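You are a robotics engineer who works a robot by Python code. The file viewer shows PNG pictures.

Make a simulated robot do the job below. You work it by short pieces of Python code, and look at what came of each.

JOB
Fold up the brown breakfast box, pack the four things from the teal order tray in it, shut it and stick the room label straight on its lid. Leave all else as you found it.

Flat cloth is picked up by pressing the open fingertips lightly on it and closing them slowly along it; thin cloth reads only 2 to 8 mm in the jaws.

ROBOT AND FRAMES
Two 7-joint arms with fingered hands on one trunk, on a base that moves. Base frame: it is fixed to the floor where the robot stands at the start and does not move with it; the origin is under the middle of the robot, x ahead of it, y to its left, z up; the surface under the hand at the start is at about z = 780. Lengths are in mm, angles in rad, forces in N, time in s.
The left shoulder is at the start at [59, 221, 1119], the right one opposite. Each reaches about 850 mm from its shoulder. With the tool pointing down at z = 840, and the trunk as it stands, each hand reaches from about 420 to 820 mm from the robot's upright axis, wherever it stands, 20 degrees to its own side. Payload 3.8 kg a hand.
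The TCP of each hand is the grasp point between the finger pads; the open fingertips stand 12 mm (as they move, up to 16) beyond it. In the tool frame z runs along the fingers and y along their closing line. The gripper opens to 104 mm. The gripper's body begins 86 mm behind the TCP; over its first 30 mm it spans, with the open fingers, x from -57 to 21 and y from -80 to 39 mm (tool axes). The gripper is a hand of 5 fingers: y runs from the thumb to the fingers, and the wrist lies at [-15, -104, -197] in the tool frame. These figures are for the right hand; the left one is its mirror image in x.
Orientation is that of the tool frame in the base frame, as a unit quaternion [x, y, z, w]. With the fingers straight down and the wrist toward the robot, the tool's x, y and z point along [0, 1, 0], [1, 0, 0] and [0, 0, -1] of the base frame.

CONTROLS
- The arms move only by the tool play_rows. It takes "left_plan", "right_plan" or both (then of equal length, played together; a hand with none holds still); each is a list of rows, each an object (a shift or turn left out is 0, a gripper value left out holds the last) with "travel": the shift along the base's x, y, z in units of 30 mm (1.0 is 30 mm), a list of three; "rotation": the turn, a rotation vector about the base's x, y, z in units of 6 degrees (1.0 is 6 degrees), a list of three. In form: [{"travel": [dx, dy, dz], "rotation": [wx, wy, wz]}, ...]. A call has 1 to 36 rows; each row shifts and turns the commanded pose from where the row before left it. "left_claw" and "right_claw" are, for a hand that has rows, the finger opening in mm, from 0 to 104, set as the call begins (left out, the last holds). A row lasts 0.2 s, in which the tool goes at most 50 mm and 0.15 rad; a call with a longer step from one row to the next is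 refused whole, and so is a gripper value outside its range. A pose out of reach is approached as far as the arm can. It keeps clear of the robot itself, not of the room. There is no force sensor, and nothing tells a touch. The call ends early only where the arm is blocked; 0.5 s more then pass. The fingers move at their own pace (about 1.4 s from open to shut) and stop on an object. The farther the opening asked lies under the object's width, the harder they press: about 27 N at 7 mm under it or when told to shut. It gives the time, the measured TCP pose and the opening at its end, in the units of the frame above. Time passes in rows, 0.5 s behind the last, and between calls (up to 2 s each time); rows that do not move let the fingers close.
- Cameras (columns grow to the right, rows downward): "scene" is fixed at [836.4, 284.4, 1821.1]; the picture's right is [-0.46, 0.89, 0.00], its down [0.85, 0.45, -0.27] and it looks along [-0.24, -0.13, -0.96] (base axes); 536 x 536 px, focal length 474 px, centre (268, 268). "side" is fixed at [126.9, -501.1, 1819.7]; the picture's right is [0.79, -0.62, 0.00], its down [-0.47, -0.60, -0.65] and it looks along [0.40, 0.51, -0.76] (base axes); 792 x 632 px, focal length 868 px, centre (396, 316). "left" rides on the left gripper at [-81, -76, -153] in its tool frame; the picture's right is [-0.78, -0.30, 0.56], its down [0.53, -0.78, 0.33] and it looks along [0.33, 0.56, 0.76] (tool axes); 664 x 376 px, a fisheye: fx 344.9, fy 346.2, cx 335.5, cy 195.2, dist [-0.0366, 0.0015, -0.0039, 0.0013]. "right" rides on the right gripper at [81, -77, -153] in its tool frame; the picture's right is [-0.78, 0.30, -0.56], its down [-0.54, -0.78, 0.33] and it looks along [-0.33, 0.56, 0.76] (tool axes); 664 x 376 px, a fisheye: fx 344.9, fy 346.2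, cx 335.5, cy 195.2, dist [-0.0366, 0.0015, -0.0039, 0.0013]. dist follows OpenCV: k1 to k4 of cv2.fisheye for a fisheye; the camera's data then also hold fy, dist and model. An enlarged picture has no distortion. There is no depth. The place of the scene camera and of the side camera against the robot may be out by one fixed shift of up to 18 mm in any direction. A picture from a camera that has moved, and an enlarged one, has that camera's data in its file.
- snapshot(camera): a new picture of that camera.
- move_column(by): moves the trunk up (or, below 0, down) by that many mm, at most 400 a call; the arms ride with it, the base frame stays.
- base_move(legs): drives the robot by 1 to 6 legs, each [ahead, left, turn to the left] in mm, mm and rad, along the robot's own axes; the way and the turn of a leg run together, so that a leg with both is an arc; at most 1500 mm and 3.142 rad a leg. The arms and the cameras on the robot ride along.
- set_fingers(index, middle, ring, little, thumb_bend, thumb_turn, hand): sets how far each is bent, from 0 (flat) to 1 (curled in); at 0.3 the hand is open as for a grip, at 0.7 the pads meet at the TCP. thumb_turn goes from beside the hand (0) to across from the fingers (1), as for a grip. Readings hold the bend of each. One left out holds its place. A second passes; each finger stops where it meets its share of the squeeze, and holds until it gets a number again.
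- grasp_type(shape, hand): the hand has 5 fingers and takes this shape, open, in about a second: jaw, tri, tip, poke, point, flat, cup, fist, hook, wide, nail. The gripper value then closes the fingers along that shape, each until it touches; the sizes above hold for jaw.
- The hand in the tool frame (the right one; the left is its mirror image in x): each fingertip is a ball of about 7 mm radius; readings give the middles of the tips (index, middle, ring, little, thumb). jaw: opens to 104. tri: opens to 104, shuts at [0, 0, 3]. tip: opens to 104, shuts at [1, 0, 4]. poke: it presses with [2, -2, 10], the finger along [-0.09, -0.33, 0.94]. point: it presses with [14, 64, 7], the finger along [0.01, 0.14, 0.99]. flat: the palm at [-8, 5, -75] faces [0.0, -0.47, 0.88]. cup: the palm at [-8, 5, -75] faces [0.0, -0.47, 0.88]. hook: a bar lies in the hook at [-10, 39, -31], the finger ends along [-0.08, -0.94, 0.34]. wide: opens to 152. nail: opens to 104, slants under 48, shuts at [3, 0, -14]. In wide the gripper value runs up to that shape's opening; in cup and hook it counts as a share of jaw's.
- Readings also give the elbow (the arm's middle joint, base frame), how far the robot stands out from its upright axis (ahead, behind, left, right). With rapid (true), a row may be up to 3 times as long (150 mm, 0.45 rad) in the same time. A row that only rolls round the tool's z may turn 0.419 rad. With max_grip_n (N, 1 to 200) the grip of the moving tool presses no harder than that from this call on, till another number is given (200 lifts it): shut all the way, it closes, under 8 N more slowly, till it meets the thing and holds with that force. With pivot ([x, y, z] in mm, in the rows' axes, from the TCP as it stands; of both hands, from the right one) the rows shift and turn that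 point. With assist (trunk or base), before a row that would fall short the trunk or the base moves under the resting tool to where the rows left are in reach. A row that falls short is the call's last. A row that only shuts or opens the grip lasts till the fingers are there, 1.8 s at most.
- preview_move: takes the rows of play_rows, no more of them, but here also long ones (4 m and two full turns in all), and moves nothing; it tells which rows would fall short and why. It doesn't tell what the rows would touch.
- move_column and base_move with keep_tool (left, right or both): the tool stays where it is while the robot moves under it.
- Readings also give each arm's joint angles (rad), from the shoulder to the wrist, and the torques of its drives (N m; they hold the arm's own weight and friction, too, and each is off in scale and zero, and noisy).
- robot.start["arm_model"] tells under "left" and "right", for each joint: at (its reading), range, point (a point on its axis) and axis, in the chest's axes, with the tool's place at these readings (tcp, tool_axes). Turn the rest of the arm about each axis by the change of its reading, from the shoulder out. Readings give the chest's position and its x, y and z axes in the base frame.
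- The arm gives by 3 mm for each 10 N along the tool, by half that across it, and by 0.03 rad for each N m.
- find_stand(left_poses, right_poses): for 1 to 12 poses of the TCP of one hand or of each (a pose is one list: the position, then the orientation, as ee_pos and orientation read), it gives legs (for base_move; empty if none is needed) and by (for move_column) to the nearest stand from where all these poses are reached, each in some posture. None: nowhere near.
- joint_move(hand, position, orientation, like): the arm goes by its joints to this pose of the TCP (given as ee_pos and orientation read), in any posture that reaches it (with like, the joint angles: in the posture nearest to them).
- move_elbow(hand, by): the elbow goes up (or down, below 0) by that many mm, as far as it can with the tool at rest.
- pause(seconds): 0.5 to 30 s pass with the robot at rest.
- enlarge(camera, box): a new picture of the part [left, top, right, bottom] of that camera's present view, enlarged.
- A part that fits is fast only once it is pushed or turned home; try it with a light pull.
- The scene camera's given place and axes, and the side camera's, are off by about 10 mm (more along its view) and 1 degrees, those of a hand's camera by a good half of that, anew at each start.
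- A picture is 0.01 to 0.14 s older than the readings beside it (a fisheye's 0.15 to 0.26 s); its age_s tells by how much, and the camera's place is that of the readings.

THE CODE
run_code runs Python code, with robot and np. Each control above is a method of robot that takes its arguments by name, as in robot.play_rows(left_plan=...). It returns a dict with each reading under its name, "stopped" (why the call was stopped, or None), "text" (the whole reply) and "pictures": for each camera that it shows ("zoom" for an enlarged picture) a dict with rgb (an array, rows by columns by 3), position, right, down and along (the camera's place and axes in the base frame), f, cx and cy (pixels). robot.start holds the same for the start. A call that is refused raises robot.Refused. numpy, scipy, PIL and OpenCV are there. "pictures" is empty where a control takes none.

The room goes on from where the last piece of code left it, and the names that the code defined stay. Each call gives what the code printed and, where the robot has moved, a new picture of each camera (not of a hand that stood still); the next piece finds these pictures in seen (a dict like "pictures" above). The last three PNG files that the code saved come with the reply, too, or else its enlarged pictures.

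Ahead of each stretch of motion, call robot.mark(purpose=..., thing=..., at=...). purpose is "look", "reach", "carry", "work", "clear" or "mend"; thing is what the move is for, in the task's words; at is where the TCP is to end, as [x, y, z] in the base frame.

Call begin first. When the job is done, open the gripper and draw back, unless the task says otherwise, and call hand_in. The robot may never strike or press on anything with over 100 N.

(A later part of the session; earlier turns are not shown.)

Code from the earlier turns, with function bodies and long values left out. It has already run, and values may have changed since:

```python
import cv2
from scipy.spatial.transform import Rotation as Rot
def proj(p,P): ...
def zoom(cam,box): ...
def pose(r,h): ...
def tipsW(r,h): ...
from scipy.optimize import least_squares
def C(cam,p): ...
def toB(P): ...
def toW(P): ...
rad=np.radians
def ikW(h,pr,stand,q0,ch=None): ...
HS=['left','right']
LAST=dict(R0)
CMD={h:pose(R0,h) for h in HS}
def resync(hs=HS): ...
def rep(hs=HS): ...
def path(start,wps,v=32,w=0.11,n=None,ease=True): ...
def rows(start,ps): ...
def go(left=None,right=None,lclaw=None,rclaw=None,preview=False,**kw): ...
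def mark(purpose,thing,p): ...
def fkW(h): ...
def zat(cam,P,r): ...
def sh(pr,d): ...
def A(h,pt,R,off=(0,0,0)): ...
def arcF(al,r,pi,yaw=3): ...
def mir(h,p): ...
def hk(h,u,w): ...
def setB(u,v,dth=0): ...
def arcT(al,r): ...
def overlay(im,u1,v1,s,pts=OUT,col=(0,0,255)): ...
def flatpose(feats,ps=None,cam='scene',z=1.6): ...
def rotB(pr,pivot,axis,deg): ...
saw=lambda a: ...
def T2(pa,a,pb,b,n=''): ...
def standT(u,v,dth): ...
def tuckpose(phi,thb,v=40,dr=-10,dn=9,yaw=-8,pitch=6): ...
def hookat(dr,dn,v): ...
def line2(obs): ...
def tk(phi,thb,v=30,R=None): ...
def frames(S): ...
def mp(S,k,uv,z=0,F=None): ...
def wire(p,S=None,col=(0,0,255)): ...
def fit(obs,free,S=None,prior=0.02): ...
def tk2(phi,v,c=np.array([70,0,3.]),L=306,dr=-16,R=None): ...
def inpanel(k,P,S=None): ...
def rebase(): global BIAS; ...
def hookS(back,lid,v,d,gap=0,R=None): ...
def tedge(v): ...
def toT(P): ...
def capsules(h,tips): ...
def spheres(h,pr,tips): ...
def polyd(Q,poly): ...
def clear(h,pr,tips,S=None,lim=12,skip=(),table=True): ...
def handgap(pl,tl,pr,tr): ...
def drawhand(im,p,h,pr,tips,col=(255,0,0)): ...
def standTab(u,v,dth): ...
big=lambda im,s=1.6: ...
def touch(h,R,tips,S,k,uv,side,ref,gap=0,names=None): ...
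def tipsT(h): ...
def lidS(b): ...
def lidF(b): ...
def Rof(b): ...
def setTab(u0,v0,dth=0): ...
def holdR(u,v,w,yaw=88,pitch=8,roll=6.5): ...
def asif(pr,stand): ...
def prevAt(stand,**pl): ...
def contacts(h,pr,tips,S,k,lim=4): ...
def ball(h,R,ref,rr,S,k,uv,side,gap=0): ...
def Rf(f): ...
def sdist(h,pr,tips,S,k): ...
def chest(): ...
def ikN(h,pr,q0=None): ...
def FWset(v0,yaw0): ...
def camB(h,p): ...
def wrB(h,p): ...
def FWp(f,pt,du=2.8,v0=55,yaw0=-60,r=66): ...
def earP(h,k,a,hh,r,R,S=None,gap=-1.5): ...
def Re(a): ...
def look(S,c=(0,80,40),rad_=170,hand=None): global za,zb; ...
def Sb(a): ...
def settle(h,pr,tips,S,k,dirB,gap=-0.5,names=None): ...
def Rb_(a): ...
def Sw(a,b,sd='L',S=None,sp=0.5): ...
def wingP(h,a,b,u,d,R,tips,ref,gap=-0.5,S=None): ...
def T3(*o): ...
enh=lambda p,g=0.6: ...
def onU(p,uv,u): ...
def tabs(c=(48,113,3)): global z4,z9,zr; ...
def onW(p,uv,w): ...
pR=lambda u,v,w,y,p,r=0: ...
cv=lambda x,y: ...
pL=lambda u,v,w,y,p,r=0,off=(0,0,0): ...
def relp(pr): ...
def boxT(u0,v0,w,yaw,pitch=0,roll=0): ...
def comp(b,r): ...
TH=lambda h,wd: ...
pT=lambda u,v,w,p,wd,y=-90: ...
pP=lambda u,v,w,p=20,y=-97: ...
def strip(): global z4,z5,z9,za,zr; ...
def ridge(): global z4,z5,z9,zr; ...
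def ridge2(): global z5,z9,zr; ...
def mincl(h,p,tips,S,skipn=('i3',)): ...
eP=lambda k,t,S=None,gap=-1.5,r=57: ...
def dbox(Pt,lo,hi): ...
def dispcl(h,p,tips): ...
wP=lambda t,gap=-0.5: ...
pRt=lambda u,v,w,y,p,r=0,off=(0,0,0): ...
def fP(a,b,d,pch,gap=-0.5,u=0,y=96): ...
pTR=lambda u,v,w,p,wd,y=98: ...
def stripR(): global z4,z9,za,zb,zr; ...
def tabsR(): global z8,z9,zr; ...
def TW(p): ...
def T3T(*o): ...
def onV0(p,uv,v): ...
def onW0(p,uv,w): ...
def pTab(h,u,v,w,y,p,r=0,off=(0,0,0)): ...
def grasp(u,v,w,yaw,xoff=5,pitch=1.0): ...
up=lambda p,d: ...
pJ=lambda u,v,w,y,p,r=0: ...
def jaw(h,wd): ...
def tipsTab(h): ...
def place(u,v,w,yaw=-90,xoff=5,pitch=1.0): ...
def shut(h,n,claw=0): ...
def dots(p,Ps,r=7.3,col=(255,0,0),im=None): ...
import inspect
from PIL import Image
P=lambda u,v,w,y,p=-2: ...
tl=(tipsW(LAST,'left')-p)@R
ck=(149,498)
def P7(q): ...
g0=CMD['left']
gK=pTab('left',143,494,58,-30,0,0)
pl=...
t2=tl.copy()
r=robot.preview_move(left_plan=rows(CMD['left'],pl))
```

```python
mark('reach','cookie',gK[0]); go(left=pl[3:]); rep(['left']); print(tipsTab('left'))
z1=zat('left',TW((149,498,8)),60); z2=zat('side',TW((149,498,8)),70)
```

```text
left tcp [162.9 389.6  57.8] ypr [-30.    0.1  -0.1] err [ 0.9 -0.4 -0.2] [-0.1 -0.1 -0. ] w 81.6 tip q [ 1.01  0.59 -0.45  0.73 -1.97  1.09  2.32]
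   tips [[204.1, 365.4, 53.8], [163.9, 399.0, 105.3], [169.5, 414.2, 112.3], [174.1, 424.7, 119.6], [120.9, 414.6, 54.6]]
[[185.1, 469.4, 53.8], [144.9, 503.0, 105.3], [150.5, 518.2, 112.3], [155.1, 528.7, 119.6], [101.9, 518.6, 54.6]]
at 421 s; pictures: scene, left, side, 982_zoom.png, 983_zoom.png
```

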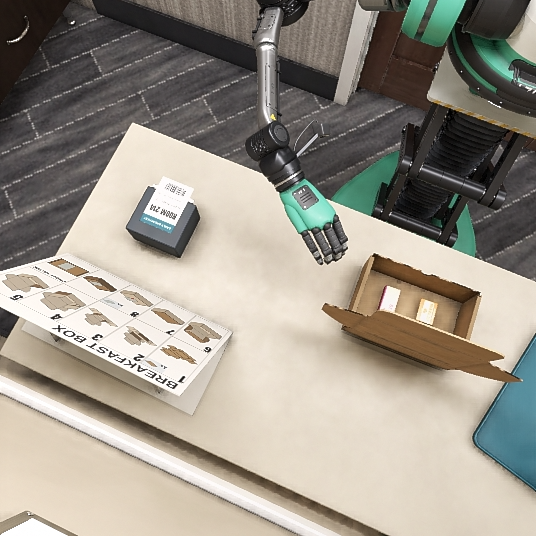

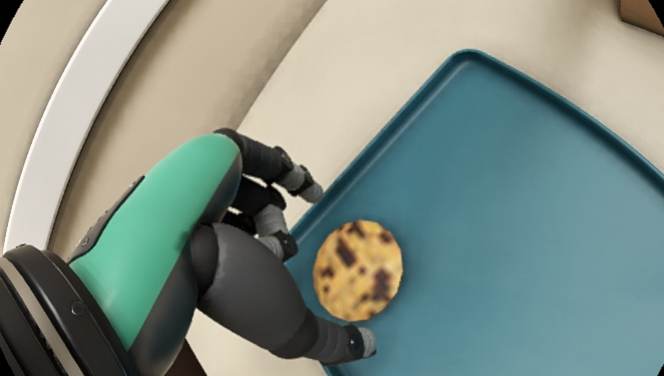

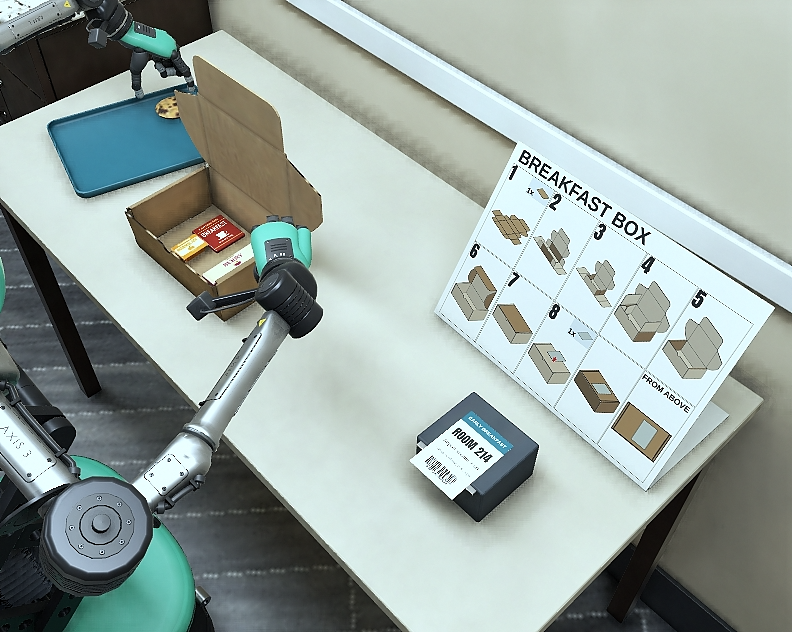

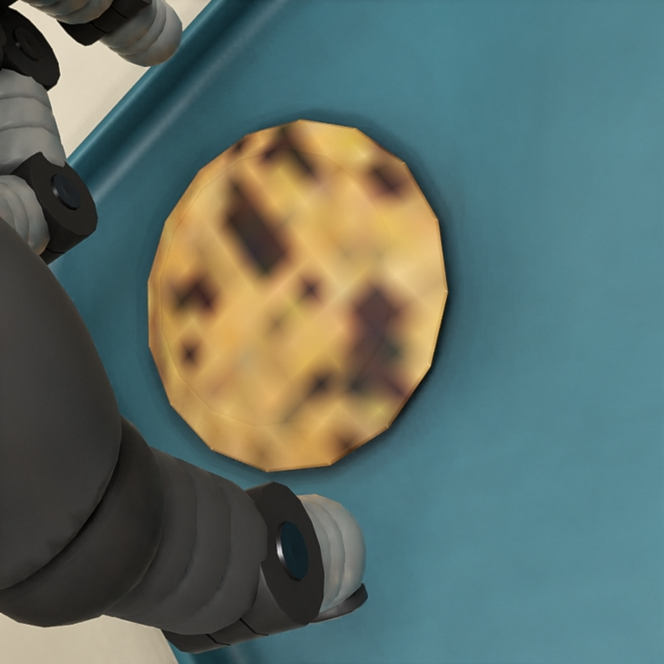

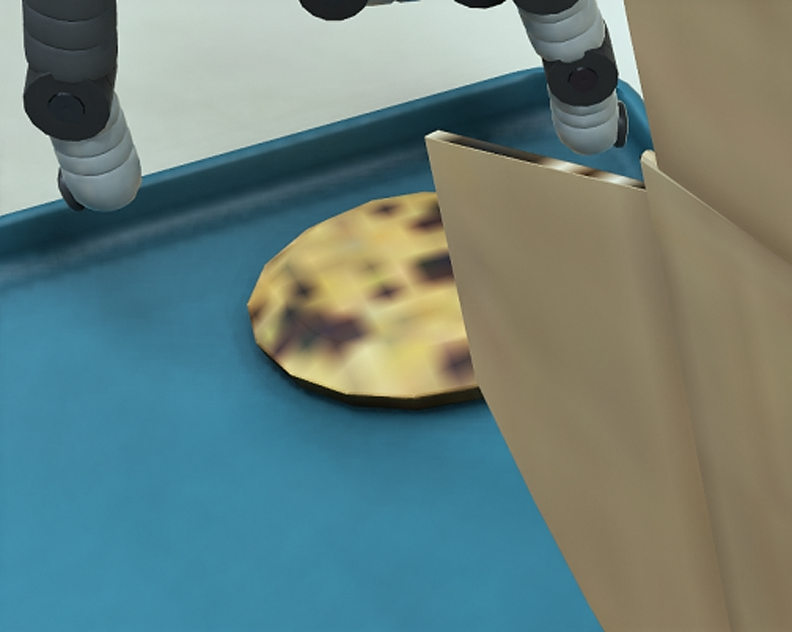

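```python
V=[(300,120),(357,128),(405,162),(438,220),(448,291),(430,367),(388,428),(332,464),(270,471),(213,449),(171,405),(150,347),(149,286),(165,226),(199,172),(246,135)]
for w in (4,6,8,10):
    Q=np.array([onW0(z1,uv,w) for uv in V]); c=Q.mean(0); print(w,c.round(1),np.linalg.norm(Q-c,axis=1).mean().round(1),np.linalg.norm(Q-c,axis=1).std().round(2))
for a_,b_ in [((311,290),(383,292)),((320,382),(301,291)),((190,353),(384,210)),((448,291),(348,395)),((438,220),(414,399)),((430,367),(291,375)),((388,428),(256,343)),((332,464),(247,305))]:
    print(a_,T3T((z1,a_),(z2,b_)))
Qi=np.array([onW0(z1,uv,12) for uv in [(163,262),(205,181),(245,158),(160,330),(180,375),(205,402),(260,427)]]); print(Qi)
z3=zat('side',TW((135,485,6)),28); z4=zat('right',TW((149,498,8)),60)
```

```text
4 [159.  500.9   4. ] 36.4 0.16
6 [157.8 500.5   6. ] 36.1 0.17
8 [156.6 500.1   8. ] 35.7 0.17
10 [155.4 499.8  10. ] 35.4 0.16
(311, 290) (array([145.2, 495.5,  18. ]), 0.1)
(320, 382) (array([133.4, 508.1,  17.4]), 0.3)
(190, 353) (array([161.9, 521.1,  17.1]), 0.0)
(448, 291) (array([125.4, 481.2,   9.5]), 0.1)
(438, 220) (array([134.8, 471.2,   9.3]), 0.0)
(430, 367) (array([120.3, 494.5,   9.9]), 0.1)
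(388, 428) (array([120.7, 508.1,  10.4]), 0.2)
(332, 464) (array([126.2, 519.9,  10.9]), 0.1)
[[183.7 511.9  12. ]
 [185.7 492.2  12. ]
 [179.7 482.9  12. ]
 [174.8 523.5  12. ]
 [164.5 527.5  12. ]
 [155.9 527.9  12. ]
 [142.4 523.9  12. ]]
at 421 s; pictures: 985_zoom.png, 987_zoom.png
```

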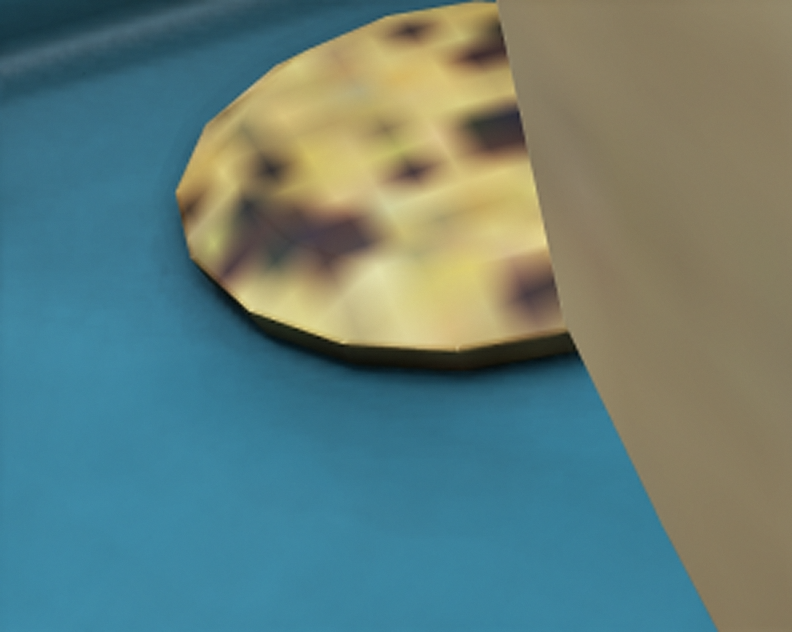

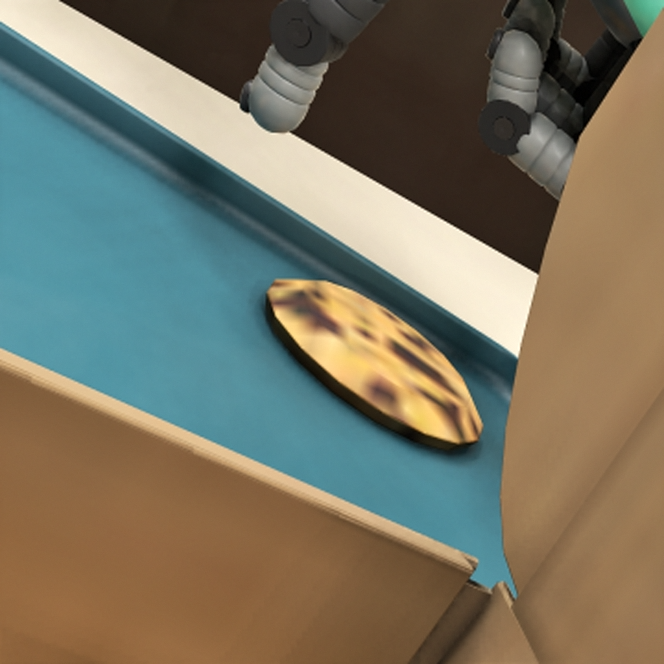

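```python
z5=C('left',zoom('left',[270,90,440,260]))
rel=lambda T: np.round(T,1)
im=np.asarray(z5['rgb']).copy()
for yw in (-30,-40,-50,-60):
    c=np.array([156,499])+49*np.array([np.cos(rad(yw)),np.sin(rad(yw))])
    pts=np.array([TW((c[0]+8*np.cos(a),c[1]+8*np.sin(a),5)) for a in np.linspace(0,2*np.pi,24)])
    cv2.polylines(im,[np.round(proj(z5,pts)).astype(np.int32)],True,(255,0,0),1)
Image.fromarray(im).save('/tmp/a.png')
for yw,ro in ((-35,0),(-42,-8),(-42,8),(-50,-12),(-50,12)):
    g=pTab('left',156,499,12,yw,0,ro,(0,0,3.3)); print(yw,ro,toT(g[0]+g[1]@np.array([15,-104,-197])).round(0),ikN('left',g)[:3])
```

```text
-35 0 [ 79. 571. 212.] (array([ 1.28,  0.44, -1.04,  0.13, -1.32,  0.98,  1.88]), np.float64(16.2), np.float64(0.2))
-42 -8 [107. 600. 208.] (array([ 1.27,  0.44, -0.7 ,  0.13, -1.63,  1.2 ,  1.83]), np.float64(53.8), np.float64(1.9))
-42 8 [ 70. 559. 212.] (array([ 1.16,  0.5 , -0.66,  0.35, -1.73,  0.96,  1.84]), np.float64(0.0), np.float64(0.0))
-50 -12 [132. 615. 205.] (array([ 1.29,  0.44, -0.62,  0.13, -1.73,  1.35,  1.76]), np.float64(79.0), np.float64(3.4))
-50 12 [ 68. 561. 211.] (array([ 1.16,  0.5 , -0.64,  0.34, -1.71,  0.98,  1.66]), np.float64(0.0), np.float64(0.0))
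at 421 s; pictures: a.png
```

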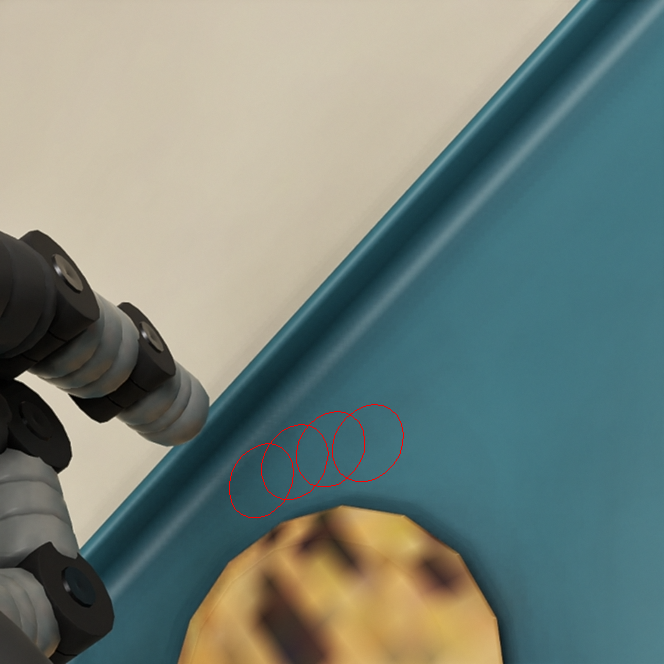

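```python
gC=pTab('left',155.8,499,8.2,-32,0.2,3,(0,0,3.5))
print(ikN('left',gC)[:3])
pl=path(CMD['left'],[up(gC,28),gC],v=14)
r=robot.preview_move(left_plan=rows(CMD['left'],pl)); print(len(pl),r['text'][:30])
if 'every row' in r['text']:
    mark('reach','cookie',gC[0]); go(left=pl,lclaw=86); rep(['left']); print(tipsTab('left'))
    z1=zat('left',TW((156,499,8)),62); z4=zat('right',TW((149,498,8)),60)
```

```text
(array([ 1.16,  0.49, -0.66,  0.33, -1.75,  0.92,  2.04]), np.float64(0.0), np.float64(0.0))
6 every row is in reach
left fin
left tcp [172.9 393.9  13.4] ypr [-31.9   0.2   3.4] err [-1.8 -0.9  1.7] [ 0.4 -0.2  0.1] w 85.9 tip q [ 1.1   0.48 -0.46  0.41 -1.96  0.96  2.07]
   tips [[215.4, 367.4, 9.2], [172.6, 400.9, 61.3], [178.5, 415.6, 69.2], [183.2, 425.5, 77.3], [130.2, 421.2, 10.6]]
[[196.4, 471.4, 9.2], [153.6, 504.9, 61.3], [159.5, 519.6, 69.2], [164.2, 529.5, 77.3], [111.2, 525.2, 10.6]]
at 423 s; pictures: scene, left, side, 992_zoom.png, 994_zoom.png
```

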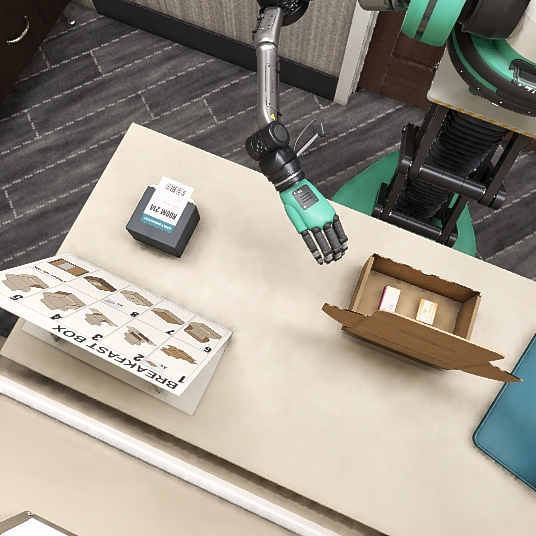

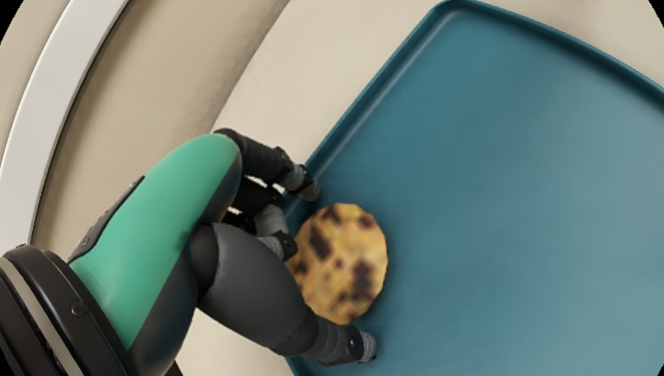

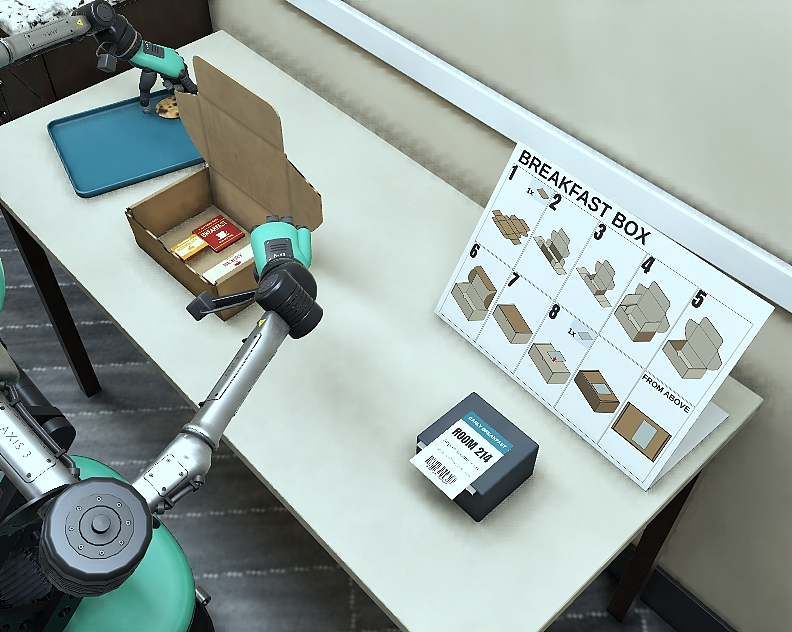

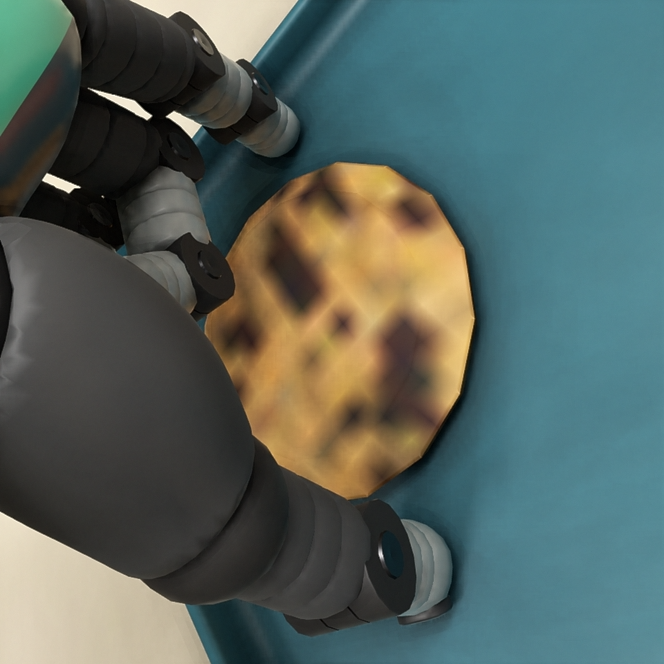

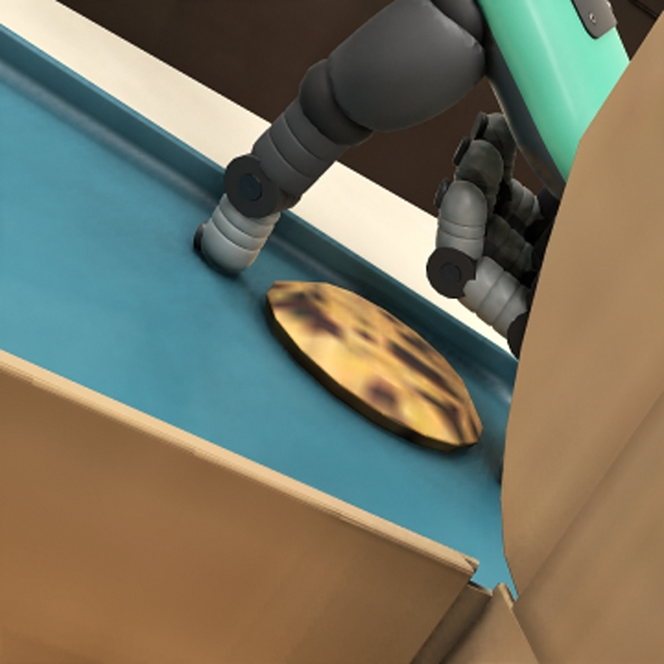

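```python
gC2=pTab('left',156.5,499,6.6,-32,0.9,3,(0,0,3.5))
go(left=[gC2],lclaw=0,max_grip_n=8)
print(LAST['left_gripper_width'],tipsTab('left'))
print(shut('left',8)); rep(['left']); print(tipsTab('left'))
z1=zat('left',TW((156,499,8)),62); z4=zat('right',TW((149,498,8)),60)
```

```text
74.9 [[193.5, 475.6, 10.9], [154.3, 506.6, 61.8], [160.2, 521.3, 69.7], [164.9, 531.3, 77.7], [114.2, 525.7, 11.8]]
66.3
left tcp [175.7 394.8  15.4] ypr [-32.1   0.7   3.1] err [ 0.3 -0.1  5.3] [ 0.2  0.2 -0.1] w 66.3 tip q [ 1.13  0.47 -0.45  0.36 -1.94  0.96  2.03]
   tips [[206.9, 377.2, 12.5], [175.2, 402.2, 63.2], [181.1, 416.9, 71.1], [185.8, 427.0, 79.1], [136.7, 420.7, 12.0]]
[[187.9, 481.2, 12.5], [156.2, 506.2, 63.2], [162.1, 520.9, 71.1], [166.8, 531.0, 79.1], [117.7, 524.7, 12.0]]
at 424 s; pictures: scene, left, side, 999_zoom.png, 1001_zoom.png
```

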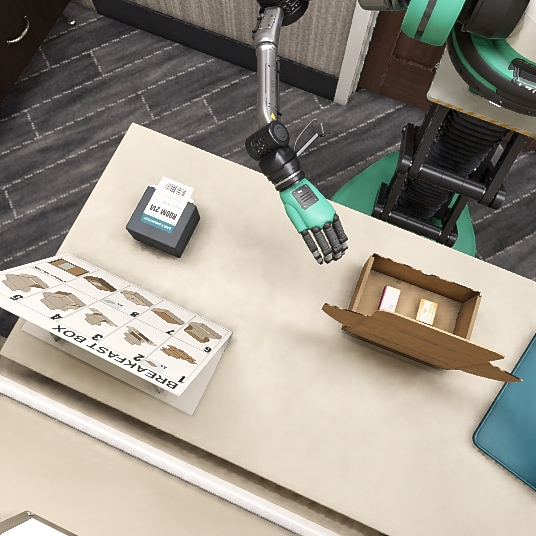

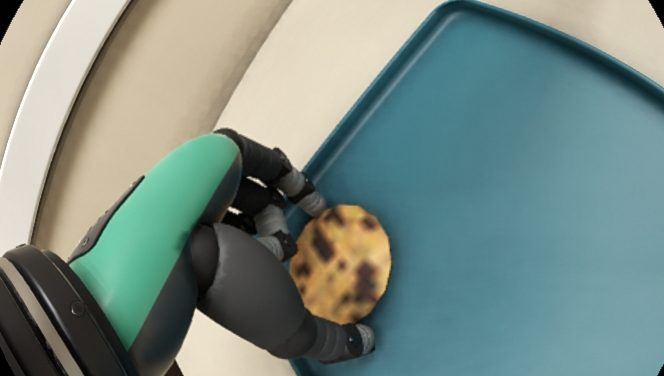

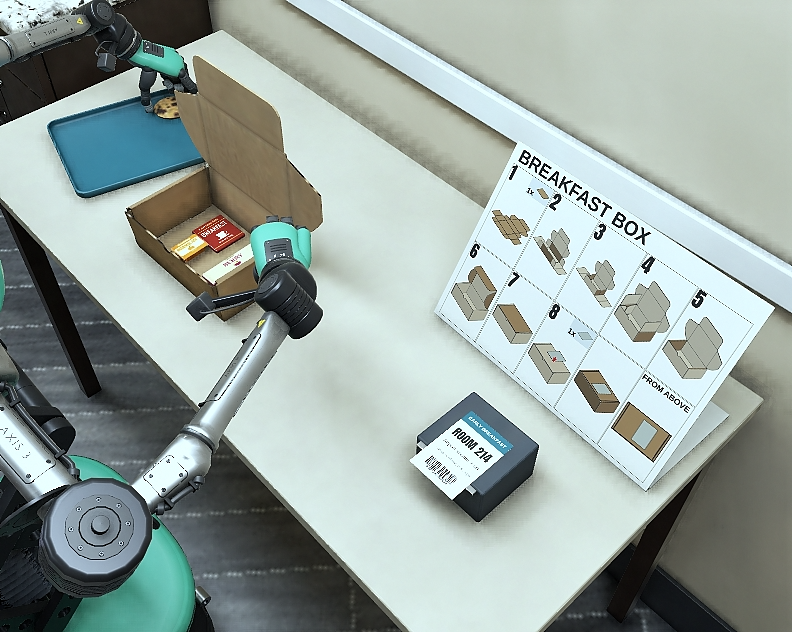

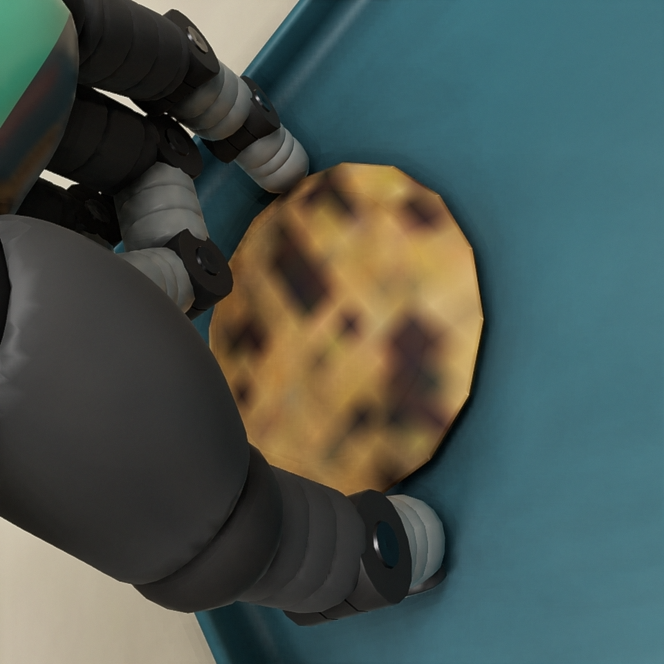

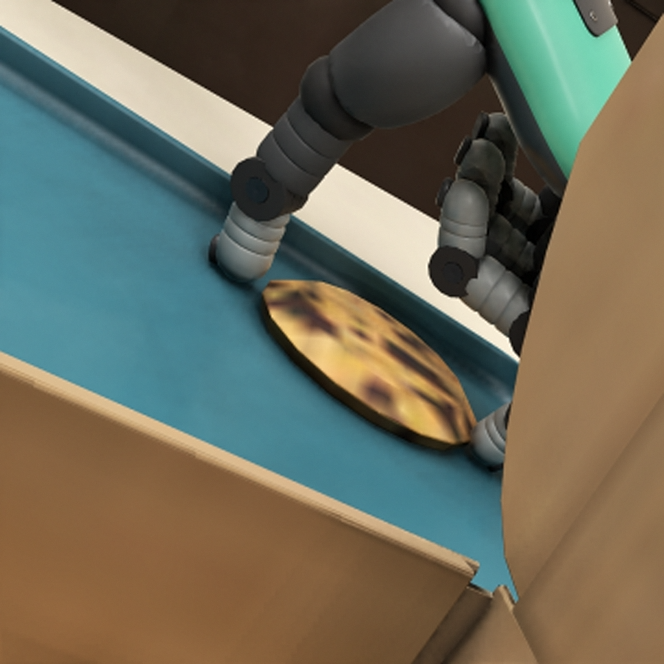

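```python
pl=[up(gC2,d) for d in (3,6,10,15,22)]
mark('carry','cookie',pl[-1][0]); go(left=pl); rep(['left']); print(tipsTab('left'))
z1=zat('left',TW((156,499,24)),62); z4=zat('right',TW((149,498,20)),60)
```

```text
left tcp [174.  393.1  32.7] ypr [-32.    0.9   3. ] err [-1.3 -1.7  0.6] [-0.   0.1  0. ] w 61.4 tip q [ 1.06  0.53 -0.46  0.55 -1.96  1.    2.15]
   tips [[201.2, 377.0, 29.1], [172.8, 400.0, 87.9], [177.8, 414.4, 96.9], [183.7, 425.8, 103.4], [136.0, 417.4, 28.5]]
[[182.2, 481.0, 29.1], [153.8, 504.0, 87.9], [158.8, 518.4, 96.9], [164.7, 529.8, 103.4], [117.0, 521.4, 28.5]]
at 426 s; pictures: scene, left, side, 1005_zoom.png, 1007_zoom.png
```

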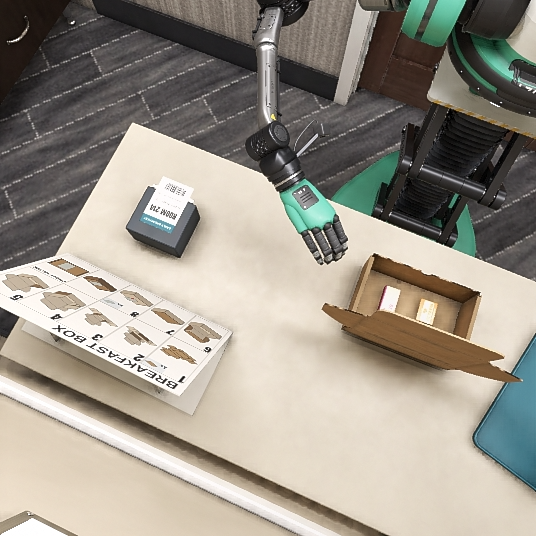

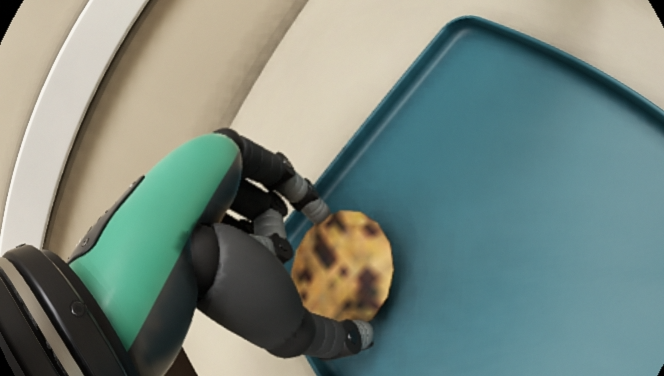

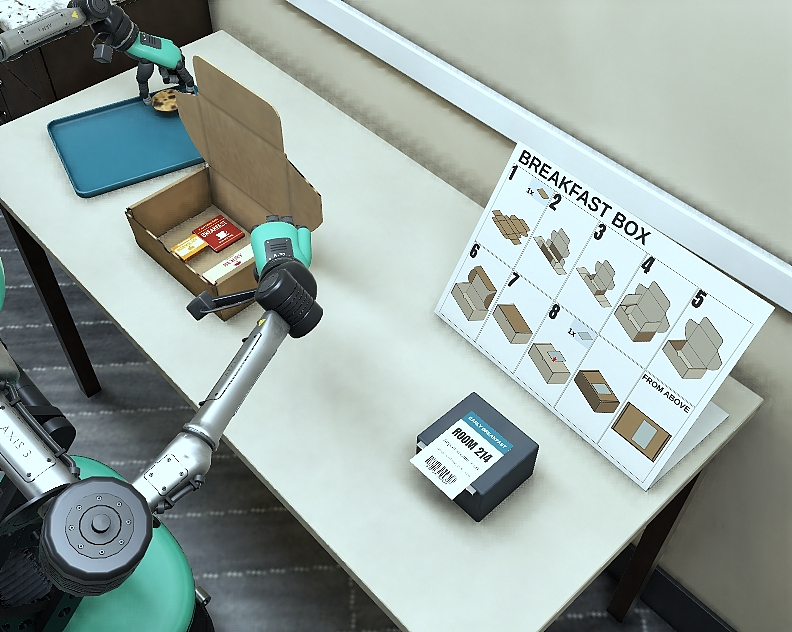

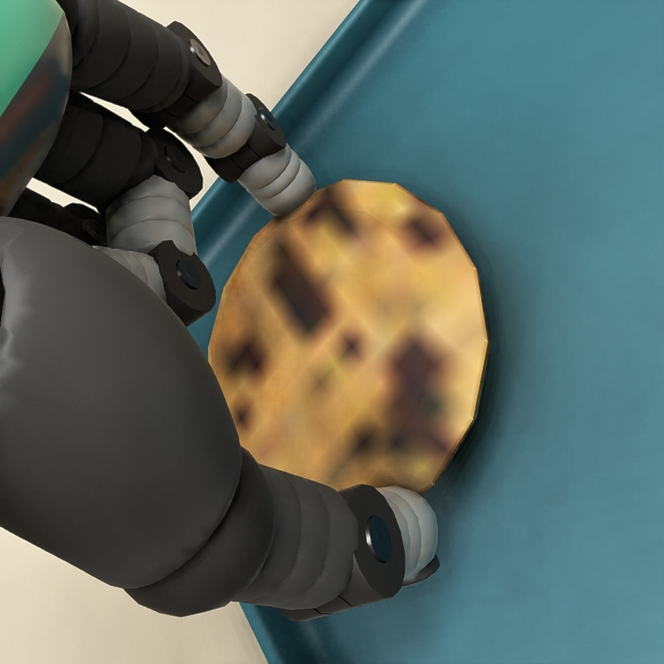

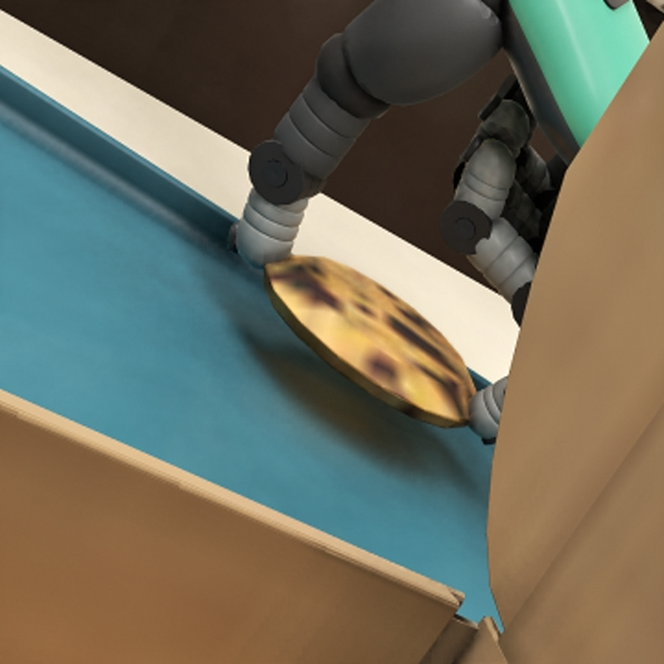

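```python
def fitck(zs,x0,Rr=35.6):
    def res(x):
        Rm=Rot.from_euler('xyz',[x[3],x[4],x[5]]).as_matrix(); out=[]
        for z,obs in zs:
            for k,uv in obs:
                a=k*np.pi/8; Pw=TW(x[:3]+Rm@np.array([Rr*np.cos(a),Rr*np.sin(a),0])); out+=list(proj(z,Pw)-uv)
        return np.array(out)
    s=least_squares(res,x0); return s.x,np.abs(s.fun).mean()
ob=list(zip([0,-1,-2,-3,-4,-5,-6],[(343,180),(397,183),(445,214),(478,270),(488,342),(474,419),(437,485)]))+[(3,(222,288)),(4,(209,352))]
x,e=fitck([(z1,ob)],[150,500,25,0,0,rad(-58)]); print(x[:3].round(1),np.degrees(x[3:]).round(1),e)
x,e=fitck([(z1,ob[:7])],[150,500,25,0,0,rad(-58)]); print(x[:3].round(1),np.degrees(x[3:]).round(1),e)
z6=zat('side',TW((150,500,25)),50); z7=zat('right',TW((149,498,26)),45)
```

```text
[149.  505.7  26. ] [  0.1  -0.5 -58.2] 0.996915203481251
[149.6 505.6  25.4] [  0.6  -1.  -58.6] 0.7835771730538811
at 426 s; pictures: 1009_zoom.png, 1011_zoom.png
```

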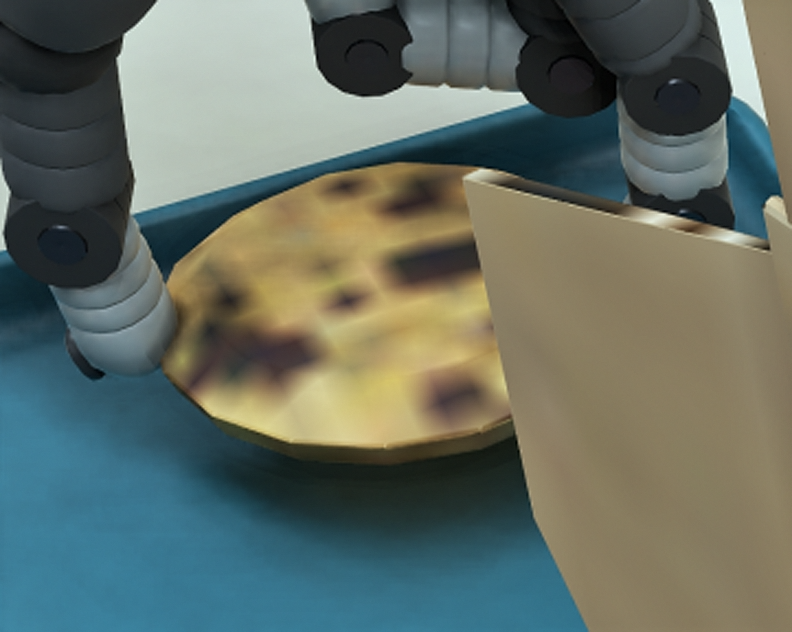

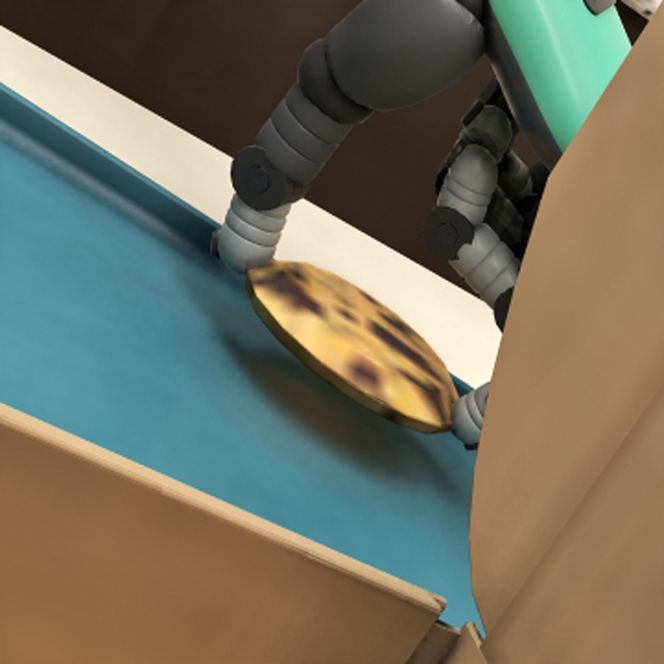

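```python
z8=zat('side',toW((20,30,8)),75)
p,R=pose(LAST,'left'); tl=(tipsW(LAST,'left')-p)@R; CK=(TW((149.3,505.6,25.7))-p)@R; print('cookie in tool',CK.round(1), tl.round(1).tolist())
for ro in (8,10,12,14,16):
    for yw in (-88,-80):
        q=pL(36,42,22,yw,0.9,ro,CK); print(ro,yw,toB(q[0]).round(0),clear('left',q,tl,lim=10),clear('left',up(q,50),tl,lim=10))
```

```text
cookie in tool [ 3.8 -9.4  7.1] [[0.5, 31.5, 4.1], [8.0, -3.9, -54.9], [23.3, -7.1, -63.2], [36.4, -8.1, -69.0], [0.2, -45.2, 3.5]]
8 -88 [32. 33. 29.] {'lid:palm': 0, 'lid:l1': 5, 'back:l1': 7, 'back:l2': 8, 'lid:l2': 9} {'lid:palm': 0, 'lid:l1': 4, 'lid:l2': 7}
8 -80 [33. 32. 29.] {'lid:palm': -2, 'lid:l1': 2, 'back:l1': 5, 'back:l2': 6, 'lid:l2': 7} {'lid:palm': -3, 'lid:l1': 1, 'lid:l2': 6}
10 -88 [31. 32. 28.] {'lid:palm': 4, 'back:l1': 9, 'lid:l1': 9, 'back:l2': 10} {'lid:palm': 3, 'lid:l1': 8, 'lid:l2': 9}
10 -80 [33. 32. 28.] {'lid:palm': 2, 'lid:l1': 6, 'back:l1': 7, 'back:l2': 8, 'lid:l2': 9} {'lid:palm': 1, 'lid:l1': 5, 'lid:l2': 8}
12 -88 [31. 32. 28.] {'lid:palm': 7} {'lid:palm': 7}
12 -80 [33. 32. 28.] {'lid:palm': 5, 'back:l1': 9, 'lid:l1': 9} {'lid:palm': 4, 'lid:l1': 8, 'lid:l2': 10}
14 -88 [31. 32. 28.] {} {}
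14 -80 [32. 32. 28.] {'lid:palm': 9} {'lid:palm': 8}
16 -88 [31. 32. 28.] {} {}
16 -80 [32. 32. 28.] {} {}
at 426 s; pictures: 1012_zoom.png
```

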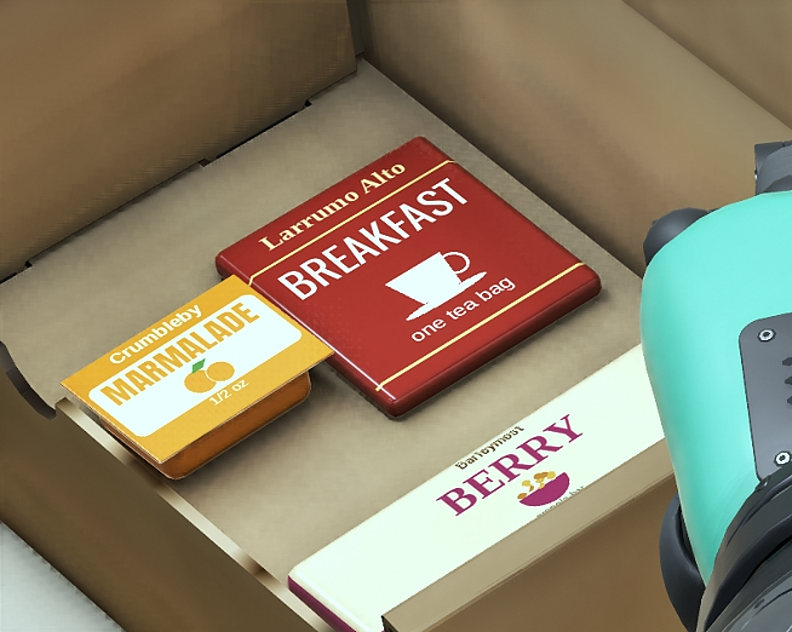

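```python
tb=[onW(z8,uv,8) for uv in [(418,137),(601,280),(393,409),(215,256)]]; print(tb,np.mean(tb,0))
print('marm',[onW(z8,uv,16) for uv in [(234,275),(335,353)]],'floor corner',onW(z8,(357,57),1.6))
pK=lambda u,v,w,y,r: pL(u,v,w,y,0.9,r,CK)
wp=[pK(120,385,32,-42,4),pK(40,300,34,-62,7),pK(8,228,44,-78,10),pK(8,196,98,-85,12),pK(14,140,112,-88,12),pK(28,62,106,-88,12),pK(35,41,75,-88,12),pK(36,40,19.5,-88,12)]
pl=path(CMD['left'],wp,v=38,w=0.12)
for i,q in enumerate(pl): print(i,toB(q[0]+q[1]@CK).round(0),clear('left',q,tl,lim=11))
r=robot.preview_move(left_plan=rows(CMD['left'],pl)); print(len(pl),r['text'][:30])
```

```text
[array([60.1, 78.7,  8. ]), array([62.9,  9.1,  8. ]), array([1.8, 6.5, 8. ]), array([ 0.6, 76.8,  8. ])] [31.35 42.77  8.  ]
marm [array([-3.7, 60.5, 16. ]), array([-1.3, 23.2, 16. ])] floor corner [ 69.4 118.8   1.6]
0 [165. 402.  26.] {}
1 [153. 399.  28.] {}
2 [133. 392.  31.] {}
3 [109. 378.  32.] {}
4 [ 83. 355.  33.] {}
5 [ 59. 328.  33.] {}
6 [ 40. 301.  34.] {}
7 [ 24. 272.  36.] {}
8 [ 11. 243.  40.] {}
9 [  8. 220.  52.] {}
10 [  8. 204.  89.] {}
11 [  9. 178. 105.] {}
12 [ 14. 142. 112.] {}
13 [ 19. 105. 111.] {}
14 [ 26.  71. 108.] {}
15 [33. 46. 89.] {'lid:palm': 9}
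16 [35. 40. 60.] {'lid:palm': 7}
17 [36. 40. 38.] {'lid:palm': 7, 'lid:l1': 11}
18 [36. 40. 24.] {'lid:palm': 7, 'back:l1': 11}
19 [36. 40. 20.] {'lid:palm': 8, 'back:l1': 11}
20 every row is in reach
left fin
at 426 s; pictures: scene, side
```

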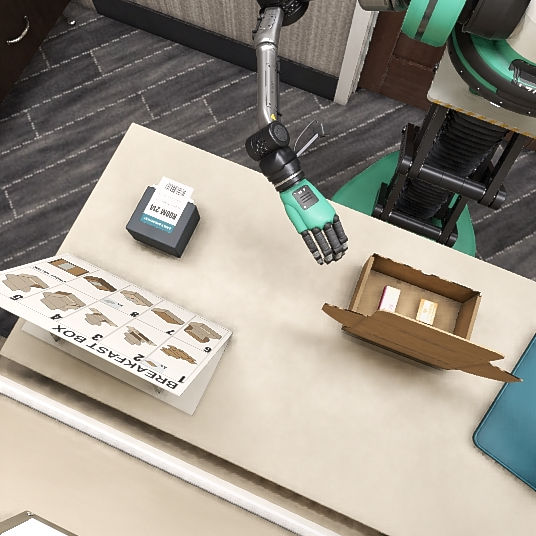

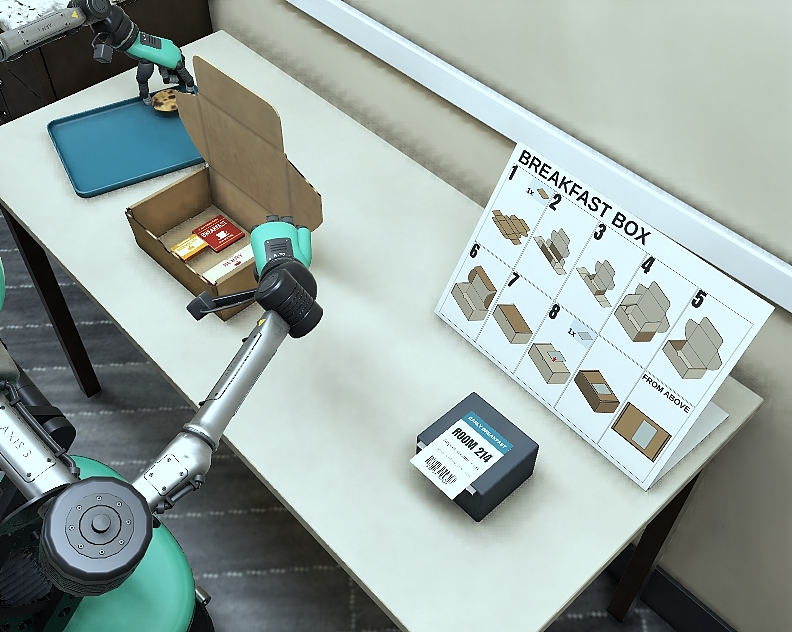

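```python
wp=[pK(120,385,33,-42,4),pK(40,300,36,-62,7),pK(8,228,46,-78,10),pK(8,196,100,-85,12),pK(14,140,114,-88,12),pK(26,62,108,-88,12),pK(33,41,75,-88,12),pK(34.5,41,18.5,-88,12)]
pl=path(CMD['left'],wp,v=38,w=0.12)
mark('carry','cookie',pl[-1][0]); go(left=pl); rep(['left'])
```

```text
left tcp [28.7 30.4 23. ] ypr [-88.3   1.   12. ] err [-0.9 -1.  -1.8] [-0.1 -0.  -0.3] w 60.4 tip q [ 0.7   0.39 -0.74  1.48 -2.04  1.16  2.1 ]
   tips [[30.9, -1.1, 19.6], [25.2, 34.9, 82.4], [39.3, 35.7, 92.4], [50.3, 38.8, 100.0], [28.5, 75.6, 18.8]]
at 430 s; pictures: scene, left, side
```

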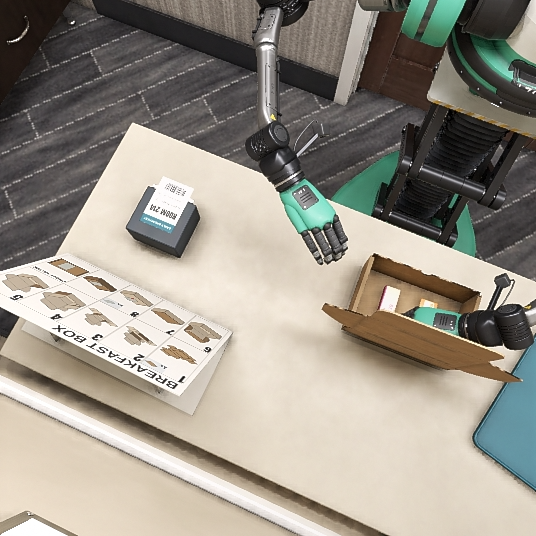

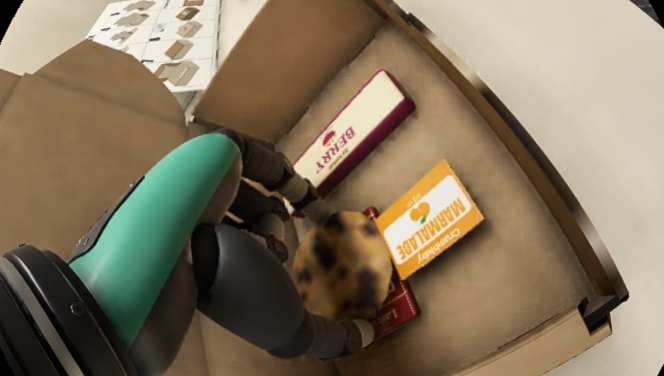

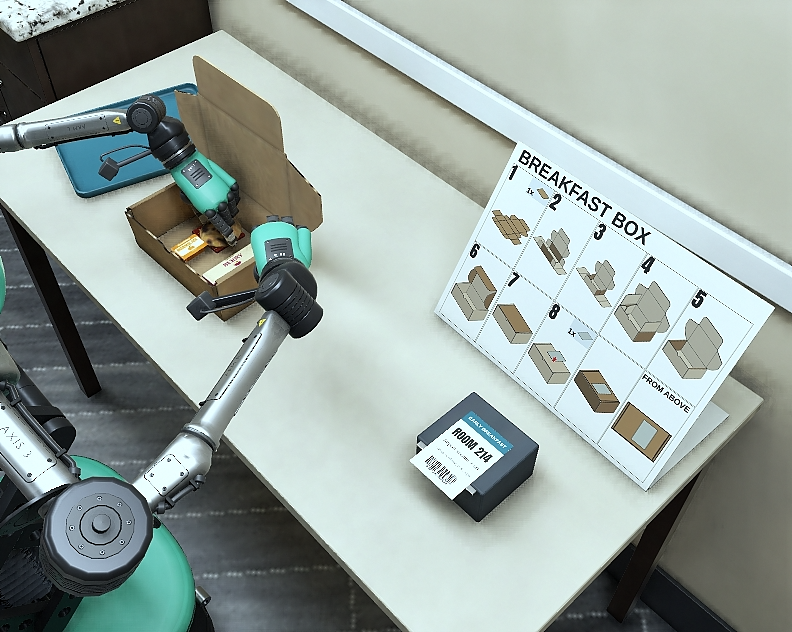

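```python
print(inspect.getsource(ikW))
am=robot.start['arm_model']
for h in HS: print(h,[np.round(j['range'],2).tolist() for j in am[h]['joints']] if 'joints' in am[h] else am[h].keys())
rep()
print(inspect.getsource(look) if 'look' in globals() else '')
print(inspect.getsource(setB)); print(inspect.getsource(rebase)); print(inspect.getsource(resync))
```

```text
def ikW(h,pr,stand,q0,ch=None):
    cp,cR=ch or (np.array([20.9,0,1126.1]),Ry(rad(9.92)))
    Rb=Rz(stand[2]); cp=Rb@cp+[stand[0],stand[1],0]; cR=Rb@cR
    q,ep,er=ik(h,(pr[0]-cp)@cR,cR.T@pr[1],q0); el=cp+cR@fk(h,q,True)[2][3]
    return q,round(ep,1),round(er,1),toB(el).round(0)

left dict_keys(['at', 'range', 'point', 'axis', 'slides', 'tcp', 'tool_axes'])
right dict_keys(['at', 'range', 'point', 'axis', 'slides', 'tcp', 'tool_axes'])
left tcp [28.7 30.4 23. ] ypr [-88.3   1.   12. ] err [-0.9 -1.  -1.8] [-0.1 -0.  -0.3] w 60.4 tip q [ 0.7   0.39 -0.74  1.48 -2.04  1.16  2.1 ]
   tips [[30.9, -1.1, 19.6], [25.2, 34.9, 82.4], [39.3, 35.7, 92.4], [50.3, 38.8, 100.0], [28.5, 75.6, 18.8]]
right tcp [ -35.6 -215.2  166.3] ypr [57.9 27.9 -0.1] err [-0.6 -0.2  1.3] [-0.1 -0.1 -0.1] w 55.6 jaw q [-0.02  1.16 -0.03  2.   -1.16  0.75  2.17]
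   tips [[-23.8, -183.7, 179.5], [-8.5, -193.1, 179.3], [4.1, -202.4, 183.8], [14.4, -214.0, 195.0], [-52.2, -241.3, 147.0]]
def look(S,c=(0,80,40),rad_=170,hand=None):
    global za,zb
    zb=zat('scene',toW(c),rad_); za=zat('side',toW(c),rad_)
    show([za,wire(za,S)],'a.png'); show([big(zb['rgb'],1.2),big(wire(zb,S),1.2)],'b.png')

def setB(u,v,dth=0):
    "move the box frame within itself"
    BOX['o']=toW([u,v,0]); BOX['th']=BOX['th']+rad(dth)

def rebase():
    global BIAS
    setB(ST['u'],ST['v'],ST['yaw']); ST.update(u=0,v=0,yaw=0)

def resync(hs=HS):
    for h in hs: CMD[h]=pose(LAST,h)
at 430 s; pictures: none, as the robot has not moved
```

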